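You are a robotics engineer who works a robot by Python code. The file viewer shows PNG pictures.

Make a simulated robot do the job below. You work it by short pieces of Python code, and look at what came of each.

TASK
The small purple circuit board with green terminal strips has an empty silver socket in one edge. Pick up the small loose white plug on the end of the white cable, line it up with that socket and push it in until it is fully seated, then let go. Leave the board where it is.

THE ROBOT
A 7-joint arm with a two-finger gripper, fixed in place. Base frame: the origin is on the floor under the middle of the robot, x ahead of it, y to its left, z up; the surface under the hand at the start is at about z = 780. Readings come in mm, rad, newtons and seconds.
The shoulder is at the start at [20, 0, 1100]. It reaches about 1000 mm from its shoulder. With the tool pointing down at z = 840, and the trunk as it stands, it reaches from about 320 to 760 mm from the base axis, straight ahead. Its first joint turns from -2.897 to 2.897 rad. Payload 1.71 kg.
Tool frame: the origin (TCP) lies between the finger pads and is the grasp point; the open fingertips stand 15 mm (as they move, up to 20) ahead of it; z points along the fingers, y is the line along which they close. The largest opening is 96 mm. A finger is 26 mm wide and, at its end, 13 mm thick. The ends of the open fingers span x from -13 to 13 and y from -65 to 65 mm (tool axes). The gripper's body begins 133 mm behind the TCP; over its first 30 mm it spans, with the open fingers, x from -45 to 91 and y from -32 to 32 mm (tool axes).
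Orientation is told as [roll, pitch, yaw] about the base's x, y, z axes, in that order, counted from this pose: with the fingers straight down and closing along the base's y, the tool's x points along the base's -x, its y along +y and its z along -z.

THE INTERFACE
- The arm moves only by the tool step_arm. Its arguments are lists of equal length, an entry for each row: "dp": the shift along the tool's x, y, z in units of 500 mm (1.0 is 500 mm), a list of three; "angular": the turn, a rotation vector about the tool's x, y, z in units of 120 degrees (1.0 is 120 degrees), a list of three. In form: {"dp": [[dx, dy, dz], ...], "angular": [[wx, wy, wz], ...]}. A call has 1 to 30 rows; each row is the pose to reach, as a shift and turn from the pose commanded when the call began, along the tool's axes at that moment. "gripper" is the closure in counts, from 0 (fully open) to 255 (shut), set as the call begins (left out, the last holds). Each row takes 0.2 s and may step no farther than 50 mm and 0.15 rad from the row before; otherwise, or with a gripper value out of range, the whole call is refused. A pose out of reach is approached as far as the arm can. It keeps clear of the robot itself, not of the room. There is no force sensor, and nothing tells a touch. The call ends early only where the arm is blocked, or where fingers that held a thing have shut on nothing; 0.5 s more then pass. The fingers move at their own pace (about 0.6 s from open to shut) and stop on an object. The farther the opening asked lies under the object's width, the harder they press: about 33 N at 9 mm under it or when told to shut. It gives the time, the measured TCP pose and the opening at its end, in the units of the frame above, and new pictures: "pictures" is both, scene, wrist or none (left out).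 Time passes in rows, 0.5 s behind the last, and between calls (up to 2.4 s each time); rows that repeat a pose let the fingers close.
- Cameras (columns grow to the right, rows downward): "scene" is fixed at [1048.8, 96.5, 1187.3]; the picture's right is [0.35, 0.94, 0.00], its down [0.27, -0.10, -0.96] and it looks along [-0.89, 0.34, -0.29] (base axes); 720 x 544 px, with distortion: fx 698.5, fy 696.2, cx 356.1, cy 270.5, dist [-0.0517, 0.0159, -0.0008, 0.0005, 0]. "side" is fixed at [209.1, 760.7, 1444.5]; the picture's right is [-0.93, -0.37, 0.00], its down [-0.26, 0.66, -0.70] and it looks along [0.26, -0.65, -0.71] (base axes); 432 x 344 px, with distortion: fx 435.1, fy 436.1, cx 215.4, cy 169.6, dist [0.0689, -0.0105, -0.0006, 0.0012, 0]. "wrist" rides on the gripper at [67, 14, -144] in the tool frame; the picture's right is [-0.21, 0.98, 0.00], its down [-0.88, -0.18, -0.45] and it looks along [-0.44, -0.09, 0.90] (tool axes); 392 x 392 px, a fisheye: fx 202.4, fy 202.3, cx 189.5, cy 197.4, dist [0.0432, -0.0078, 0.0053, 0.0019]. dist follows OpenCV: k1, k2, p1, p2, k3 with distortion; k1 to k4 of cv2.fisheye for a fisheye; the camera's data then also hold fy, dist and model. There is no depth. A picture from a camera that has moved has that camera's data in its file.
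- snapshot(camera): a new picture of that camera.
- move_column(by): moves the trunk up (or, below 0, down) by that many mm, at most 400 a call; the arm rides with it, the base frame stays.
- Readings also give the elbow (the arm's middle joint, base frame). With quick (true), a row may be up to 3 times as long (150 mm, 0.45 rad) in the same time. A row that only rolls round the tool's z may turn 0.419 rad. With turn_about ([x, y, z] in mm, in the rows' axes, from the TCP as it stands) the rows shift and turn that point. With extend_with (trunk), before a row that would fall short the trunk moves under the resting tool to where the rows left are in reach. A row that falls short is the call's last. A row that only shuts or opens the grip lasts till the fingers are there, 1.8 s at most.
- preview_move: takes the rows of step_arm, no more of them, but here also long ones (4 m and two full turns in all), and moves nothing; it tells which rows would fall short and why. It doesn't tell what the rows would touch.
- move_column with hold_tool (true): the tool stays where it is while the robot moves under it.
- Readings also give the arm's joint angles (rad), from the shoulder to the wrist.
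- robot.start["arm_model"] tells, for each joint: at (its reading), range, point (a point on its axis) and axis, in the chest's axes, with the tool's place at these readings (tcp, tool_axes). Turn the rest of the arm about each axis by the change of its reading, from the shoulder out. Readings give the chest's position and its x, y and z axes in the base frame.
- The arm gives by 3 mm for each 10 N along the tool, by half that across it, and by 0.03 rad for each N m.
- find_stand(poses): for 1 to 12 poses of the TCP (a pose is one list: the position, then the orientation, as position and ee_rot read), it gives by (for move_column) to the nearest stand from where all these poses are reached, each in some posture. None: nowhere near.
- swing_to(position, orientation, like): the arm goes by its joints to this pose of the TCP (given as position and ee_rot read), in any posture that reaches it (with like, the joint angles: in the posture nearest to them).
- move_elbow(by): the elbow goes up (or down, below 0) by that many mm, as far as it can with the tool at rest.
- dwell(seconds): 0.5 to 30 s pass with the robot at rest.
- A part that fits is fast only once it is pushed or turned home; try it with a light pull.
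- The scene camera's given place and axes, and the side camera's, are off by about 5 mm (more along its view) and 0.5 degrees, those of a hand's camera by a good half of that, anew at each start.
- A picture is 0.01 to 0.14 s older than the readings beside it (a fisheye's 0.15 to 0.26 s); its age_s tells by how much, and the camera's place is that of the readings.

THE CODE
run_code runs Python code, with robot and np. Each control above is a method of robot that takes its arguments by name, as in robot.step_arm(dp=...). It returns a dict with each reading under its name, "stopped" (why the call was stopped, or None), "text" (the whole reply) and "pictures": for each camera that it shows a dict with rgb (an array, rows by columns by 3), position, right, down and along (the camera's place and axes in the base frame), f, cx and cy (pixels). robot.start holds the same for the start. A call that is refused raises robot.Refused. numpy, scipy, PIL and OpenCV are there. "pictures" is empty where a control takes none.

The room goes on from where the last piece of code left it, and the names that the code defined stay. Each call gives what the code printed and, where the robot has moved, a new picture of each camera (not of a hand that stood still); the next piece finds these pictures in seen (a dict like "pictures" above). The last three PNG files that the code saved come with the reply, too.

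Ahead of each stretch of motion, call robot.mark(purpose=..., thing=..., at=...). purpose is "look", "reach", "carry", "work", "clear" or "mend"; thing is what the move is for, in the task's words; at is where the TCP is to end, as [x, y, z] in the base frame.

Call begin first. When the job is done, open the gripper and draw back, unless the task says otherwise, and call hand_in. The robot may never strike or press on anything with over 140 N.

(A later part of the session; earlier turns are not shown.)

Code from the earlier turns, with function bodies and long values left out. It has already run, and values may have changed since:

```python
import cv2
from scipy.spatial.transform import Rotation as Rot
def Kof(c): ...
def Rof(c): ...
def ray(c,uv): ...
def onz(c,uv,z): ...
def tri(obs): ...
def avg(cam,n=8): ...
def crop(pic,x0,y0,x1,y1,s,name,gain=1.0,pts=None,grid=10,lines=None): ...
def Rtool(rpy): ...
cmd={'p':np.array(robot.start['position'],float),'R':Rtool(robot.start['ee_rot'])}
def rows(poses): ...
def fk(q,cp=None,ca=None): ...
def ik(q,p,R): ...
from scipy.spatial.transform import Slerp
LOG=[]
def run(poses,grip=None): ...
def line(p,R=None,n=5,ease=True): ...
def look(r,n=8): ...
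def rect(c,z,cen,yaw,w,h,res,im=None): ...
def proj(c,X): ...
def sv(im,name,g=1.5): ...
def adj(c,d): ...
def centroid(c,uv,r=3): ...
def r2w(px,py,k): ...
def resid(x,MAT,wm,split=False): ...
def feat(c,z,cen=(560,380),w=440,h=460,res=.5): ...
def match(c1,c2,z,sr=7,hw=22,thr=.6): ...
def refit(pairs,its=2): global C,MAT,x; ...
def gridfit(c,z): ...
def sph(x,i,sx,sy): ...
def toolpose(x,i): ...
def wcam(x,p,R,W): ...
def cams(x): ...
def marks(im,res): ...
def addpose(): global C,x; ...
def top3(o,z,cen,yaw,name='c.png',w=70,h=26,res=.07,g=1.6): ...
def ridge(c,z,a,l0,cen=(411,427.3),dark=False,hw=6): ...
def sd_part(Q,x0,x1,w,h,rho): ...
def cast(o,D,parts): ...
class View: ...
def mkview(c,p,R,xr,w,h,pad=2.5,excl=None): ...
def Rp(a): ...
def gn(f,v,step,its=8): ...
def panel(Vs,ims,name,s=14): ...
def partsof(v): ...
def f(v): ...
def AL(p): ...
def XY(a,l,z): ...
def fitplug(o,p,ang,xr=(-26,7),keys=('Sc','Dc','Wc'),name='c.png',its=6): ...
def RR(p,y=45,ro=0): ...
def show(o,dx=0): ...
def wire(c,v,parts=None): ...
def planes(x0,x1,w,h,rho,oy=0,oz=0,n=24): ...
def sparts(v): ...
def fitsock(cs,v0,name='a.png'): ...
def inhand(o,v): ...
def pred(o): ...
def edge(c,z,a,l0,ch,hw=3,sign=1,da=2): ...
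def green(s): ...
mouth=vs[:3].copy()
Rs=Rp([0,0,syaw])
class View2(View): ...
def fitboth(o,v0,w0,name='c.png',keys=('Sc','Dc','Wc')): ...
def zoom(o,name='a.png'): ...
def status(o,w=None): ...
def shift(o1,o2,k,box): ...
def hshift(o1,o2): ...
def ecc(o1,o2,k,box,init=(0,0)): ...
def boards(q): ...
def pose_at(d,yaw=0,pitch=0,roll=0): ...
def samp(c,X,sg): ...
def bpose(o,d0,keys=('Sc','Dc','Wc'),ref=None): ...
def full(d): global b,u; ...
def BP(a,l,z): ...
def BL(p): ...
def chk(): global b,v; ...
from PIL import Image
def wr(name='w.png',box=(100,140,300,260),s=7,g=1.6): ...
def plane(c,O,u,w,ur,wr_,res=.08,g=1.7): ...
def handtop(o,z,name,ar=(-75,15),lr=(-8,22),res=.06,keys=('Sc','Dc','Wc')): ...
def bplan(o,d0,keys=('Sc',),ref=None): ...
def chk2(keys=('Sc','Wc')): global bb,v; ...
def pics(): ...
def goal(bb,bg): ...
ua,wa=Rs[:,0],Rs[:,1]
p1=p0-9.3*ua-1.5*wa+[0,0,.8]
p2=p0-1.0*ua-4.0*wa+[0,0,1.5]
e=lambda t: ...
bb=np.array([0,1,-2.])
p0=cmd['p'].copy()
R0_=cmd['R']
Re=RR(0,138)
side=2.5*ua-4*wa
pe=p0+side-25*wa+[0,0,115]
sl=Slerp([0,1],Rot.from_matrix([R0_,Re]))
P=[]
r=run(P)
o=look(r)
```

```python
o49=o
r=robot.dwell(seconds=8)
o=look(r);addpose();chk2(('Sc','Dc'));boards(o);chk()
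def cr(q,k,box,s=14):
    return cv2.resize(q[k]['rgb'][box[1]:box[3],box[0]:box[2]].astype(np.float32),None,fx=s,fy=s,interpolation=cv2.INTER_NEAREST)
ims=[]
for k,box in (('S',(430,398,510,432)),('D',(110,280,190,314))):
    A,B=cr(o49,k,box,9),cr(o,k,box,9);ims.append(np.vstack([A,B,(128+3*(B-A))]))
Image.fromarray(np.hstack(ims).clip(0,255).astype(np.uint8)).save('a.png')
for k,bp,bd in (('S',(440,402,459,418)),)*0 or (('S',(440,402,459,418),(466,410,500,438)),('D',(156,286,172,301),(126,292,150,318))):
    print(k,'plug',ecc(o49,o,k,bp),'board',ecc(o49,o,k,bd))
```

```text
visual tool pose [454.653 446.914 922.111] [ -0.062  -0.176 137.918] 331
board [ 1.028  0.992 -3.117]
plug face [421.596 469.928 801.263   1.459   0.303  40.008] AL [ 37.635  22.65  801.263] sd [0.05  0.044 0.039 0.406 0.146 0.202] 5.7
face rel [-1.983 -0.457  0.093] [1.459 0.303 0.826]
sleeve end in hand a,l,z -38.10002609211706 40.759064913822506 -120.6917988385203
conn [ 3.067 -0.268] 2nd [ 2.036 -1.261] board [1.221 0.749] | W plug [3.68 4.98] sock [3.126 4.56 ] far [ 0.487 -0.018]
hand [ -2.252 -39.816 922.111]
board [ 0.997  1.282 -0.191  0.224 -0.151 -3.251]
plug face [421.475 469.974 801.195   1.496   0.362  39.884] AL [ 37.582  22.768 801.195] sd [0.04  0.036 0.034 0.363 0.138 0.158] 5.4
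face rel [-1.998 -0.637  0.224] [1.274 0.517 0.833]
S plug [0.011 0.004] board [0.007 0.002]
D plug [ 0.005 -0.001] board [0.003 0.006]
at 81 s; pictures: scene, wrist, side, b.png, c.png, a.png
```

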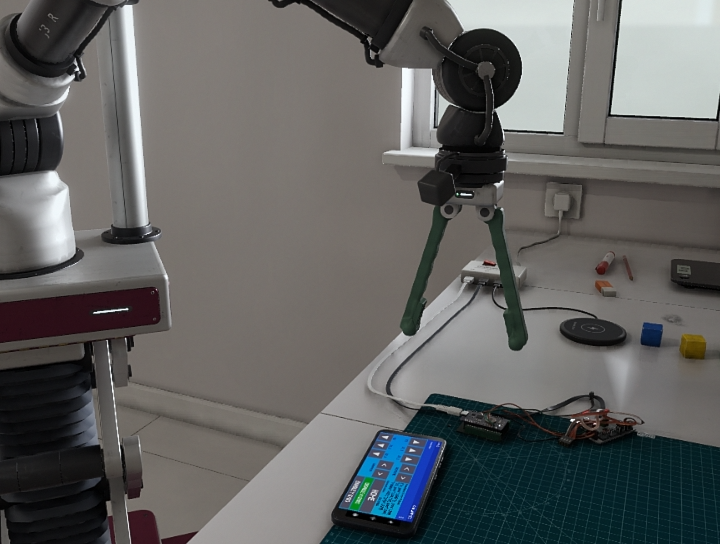

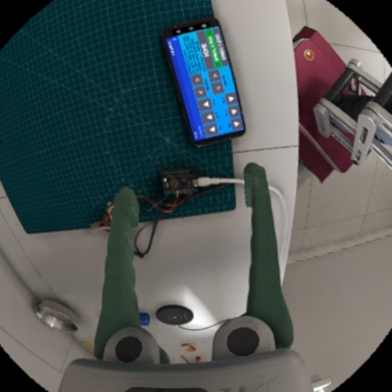

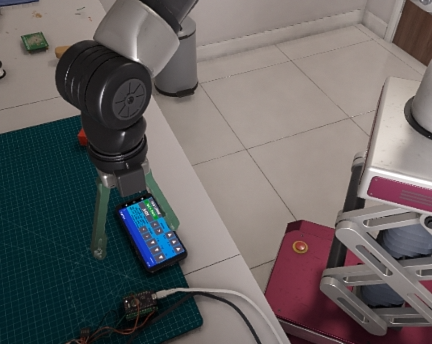

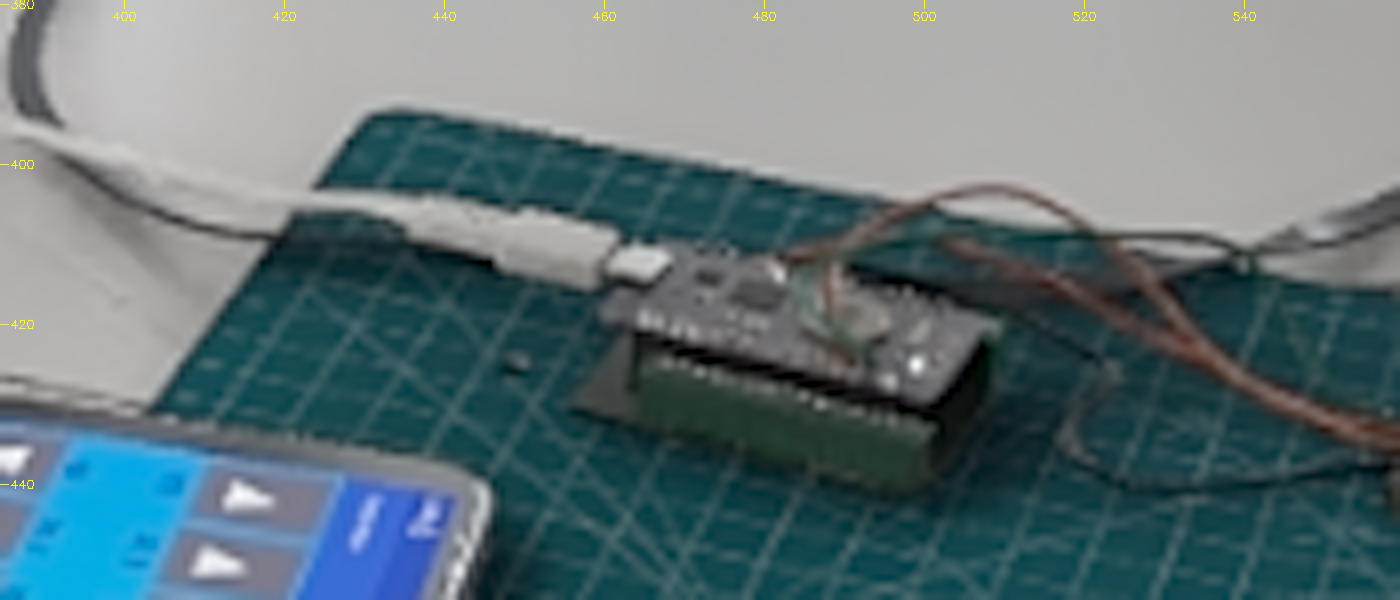

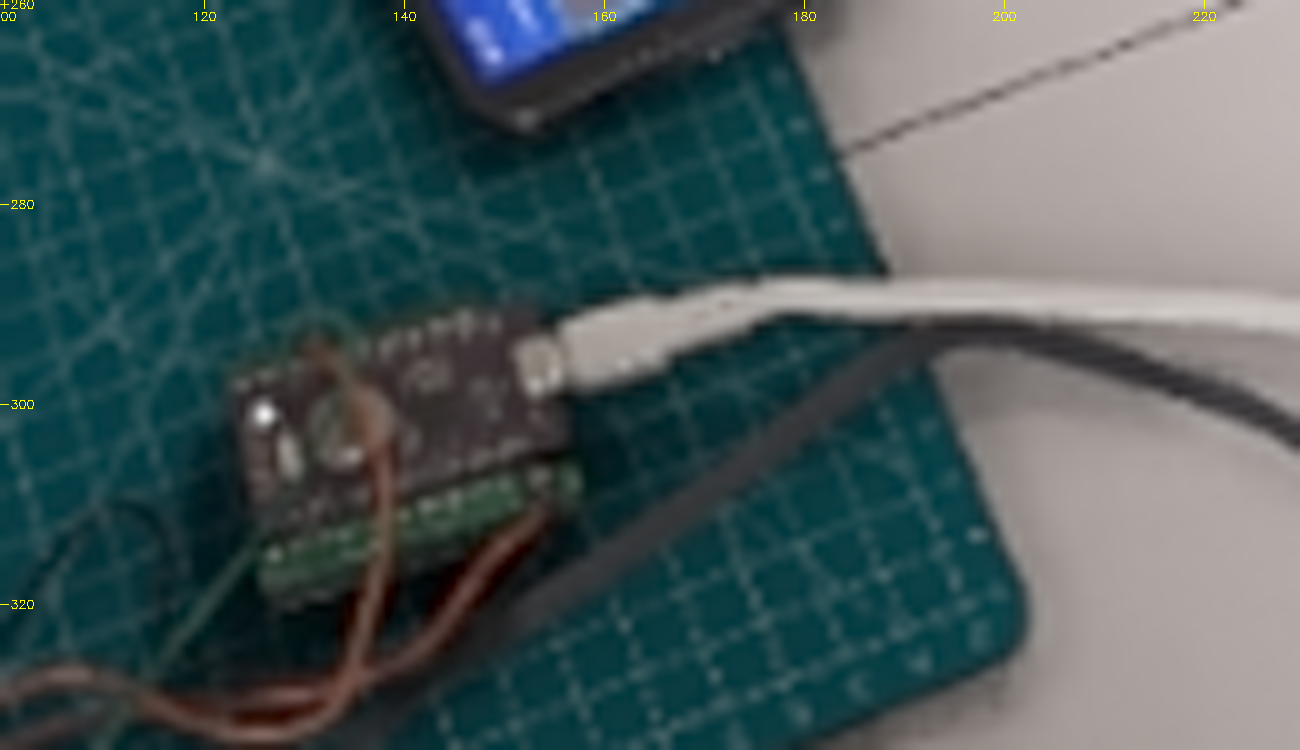

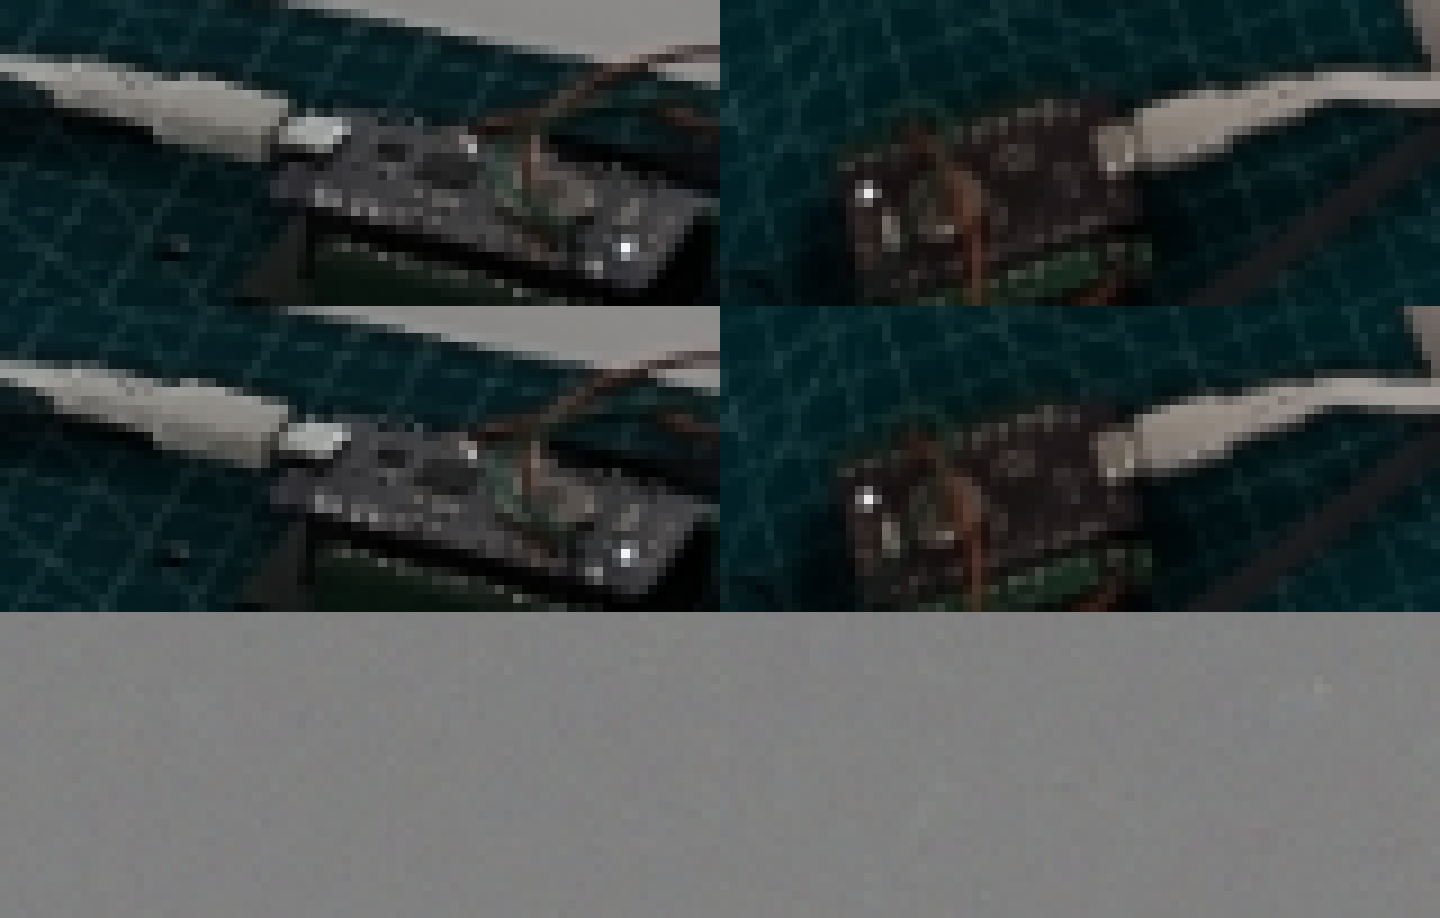

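```python
from scipy.ndimage import gaussian_filter1d
def smp(c,X):
    uv=proj(c,X.reshape(-1,3)).reshape(*X.shape[:2],2).astype(np.float32)
    return cv2.remap(c['rgb'].astype(np.float32).mean(2),uv[...,0],uv[...,1],cv2.INTER_CUBIC)
G={44:[9.06,6.43,-7.0],45:[8.29,5.79,-6],46:[-1.7,1.43,-1.5],47:[2.97,2.5,-3.2],48:[.5,1,-2.8],49:[1.03,1,-3.1],50:[1.03,1,-3.1]}
for i,g in G.items():
    q=LOG[i];Rn=Rs@Rp([0,0,g[2]]);m=mouth+Rs@[g[0],g[1],0];out=[]
    for k in ('Sc','Wc'):
        A,L=np.meshgrid(np.arange(40,50,.05),np.arange(-12,-2,.1))
        I=smp(q[k],m+A[...,None]*Rn[:,0]+L[...,None]*Rn[:,1]+[0,0,-.5]);w=np.clip(I-.55*I.max(),0,None);la=(w*A).sum()/w.sum()
        a=np.arange(-6,3,.05);A,L=np.meshgrid(a,np.r_[-5.2:-4.2:.2,4.4:5.4:.2] if k=='Wc' else np.r_[-9:-6:.3,6.5:8:.3])
        I=smp(q[k],m+A[...,None]*Rn[:,0]+L[...,None]*Rn[:,1]).mean(0);d=np.clip(-np.gradient(I),0,None);d=np.clip(d-.25*d.max(),0,None);fa=(d*a).sum()/d.sum()
        out+=[k,round(la,2),round(fa,2),round(la-fa,2)]
    print(i,*out)
```

```text
44 Sc 45.53 -4.73 50.26 Wc 45.72 -2.81 48.54
45 Sc 45.56 -2.77 48.34 Wc 45.65 -1.85 47.51
46 Sc 45.1 -1.73 46.82 Wc 46.64 -1.16 47.8
47 Sc 45.54 -2.72 48.26 Wc 45.8 -1.89 47.69
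48 Sc 45.48 -1.77 47.26 Wc 45.64 -1.85 47.49
49 Sc 45.46 -2.07 47.53 Wc 45.75 -2.53 48.28
50 Sc 45.46 -2.09 47.55 Wc 45.48 -1.41 46.89
at 81 s; pictures: none, as the robot has not moved
```

Request:
hand_in()

```text
Handed in.
```

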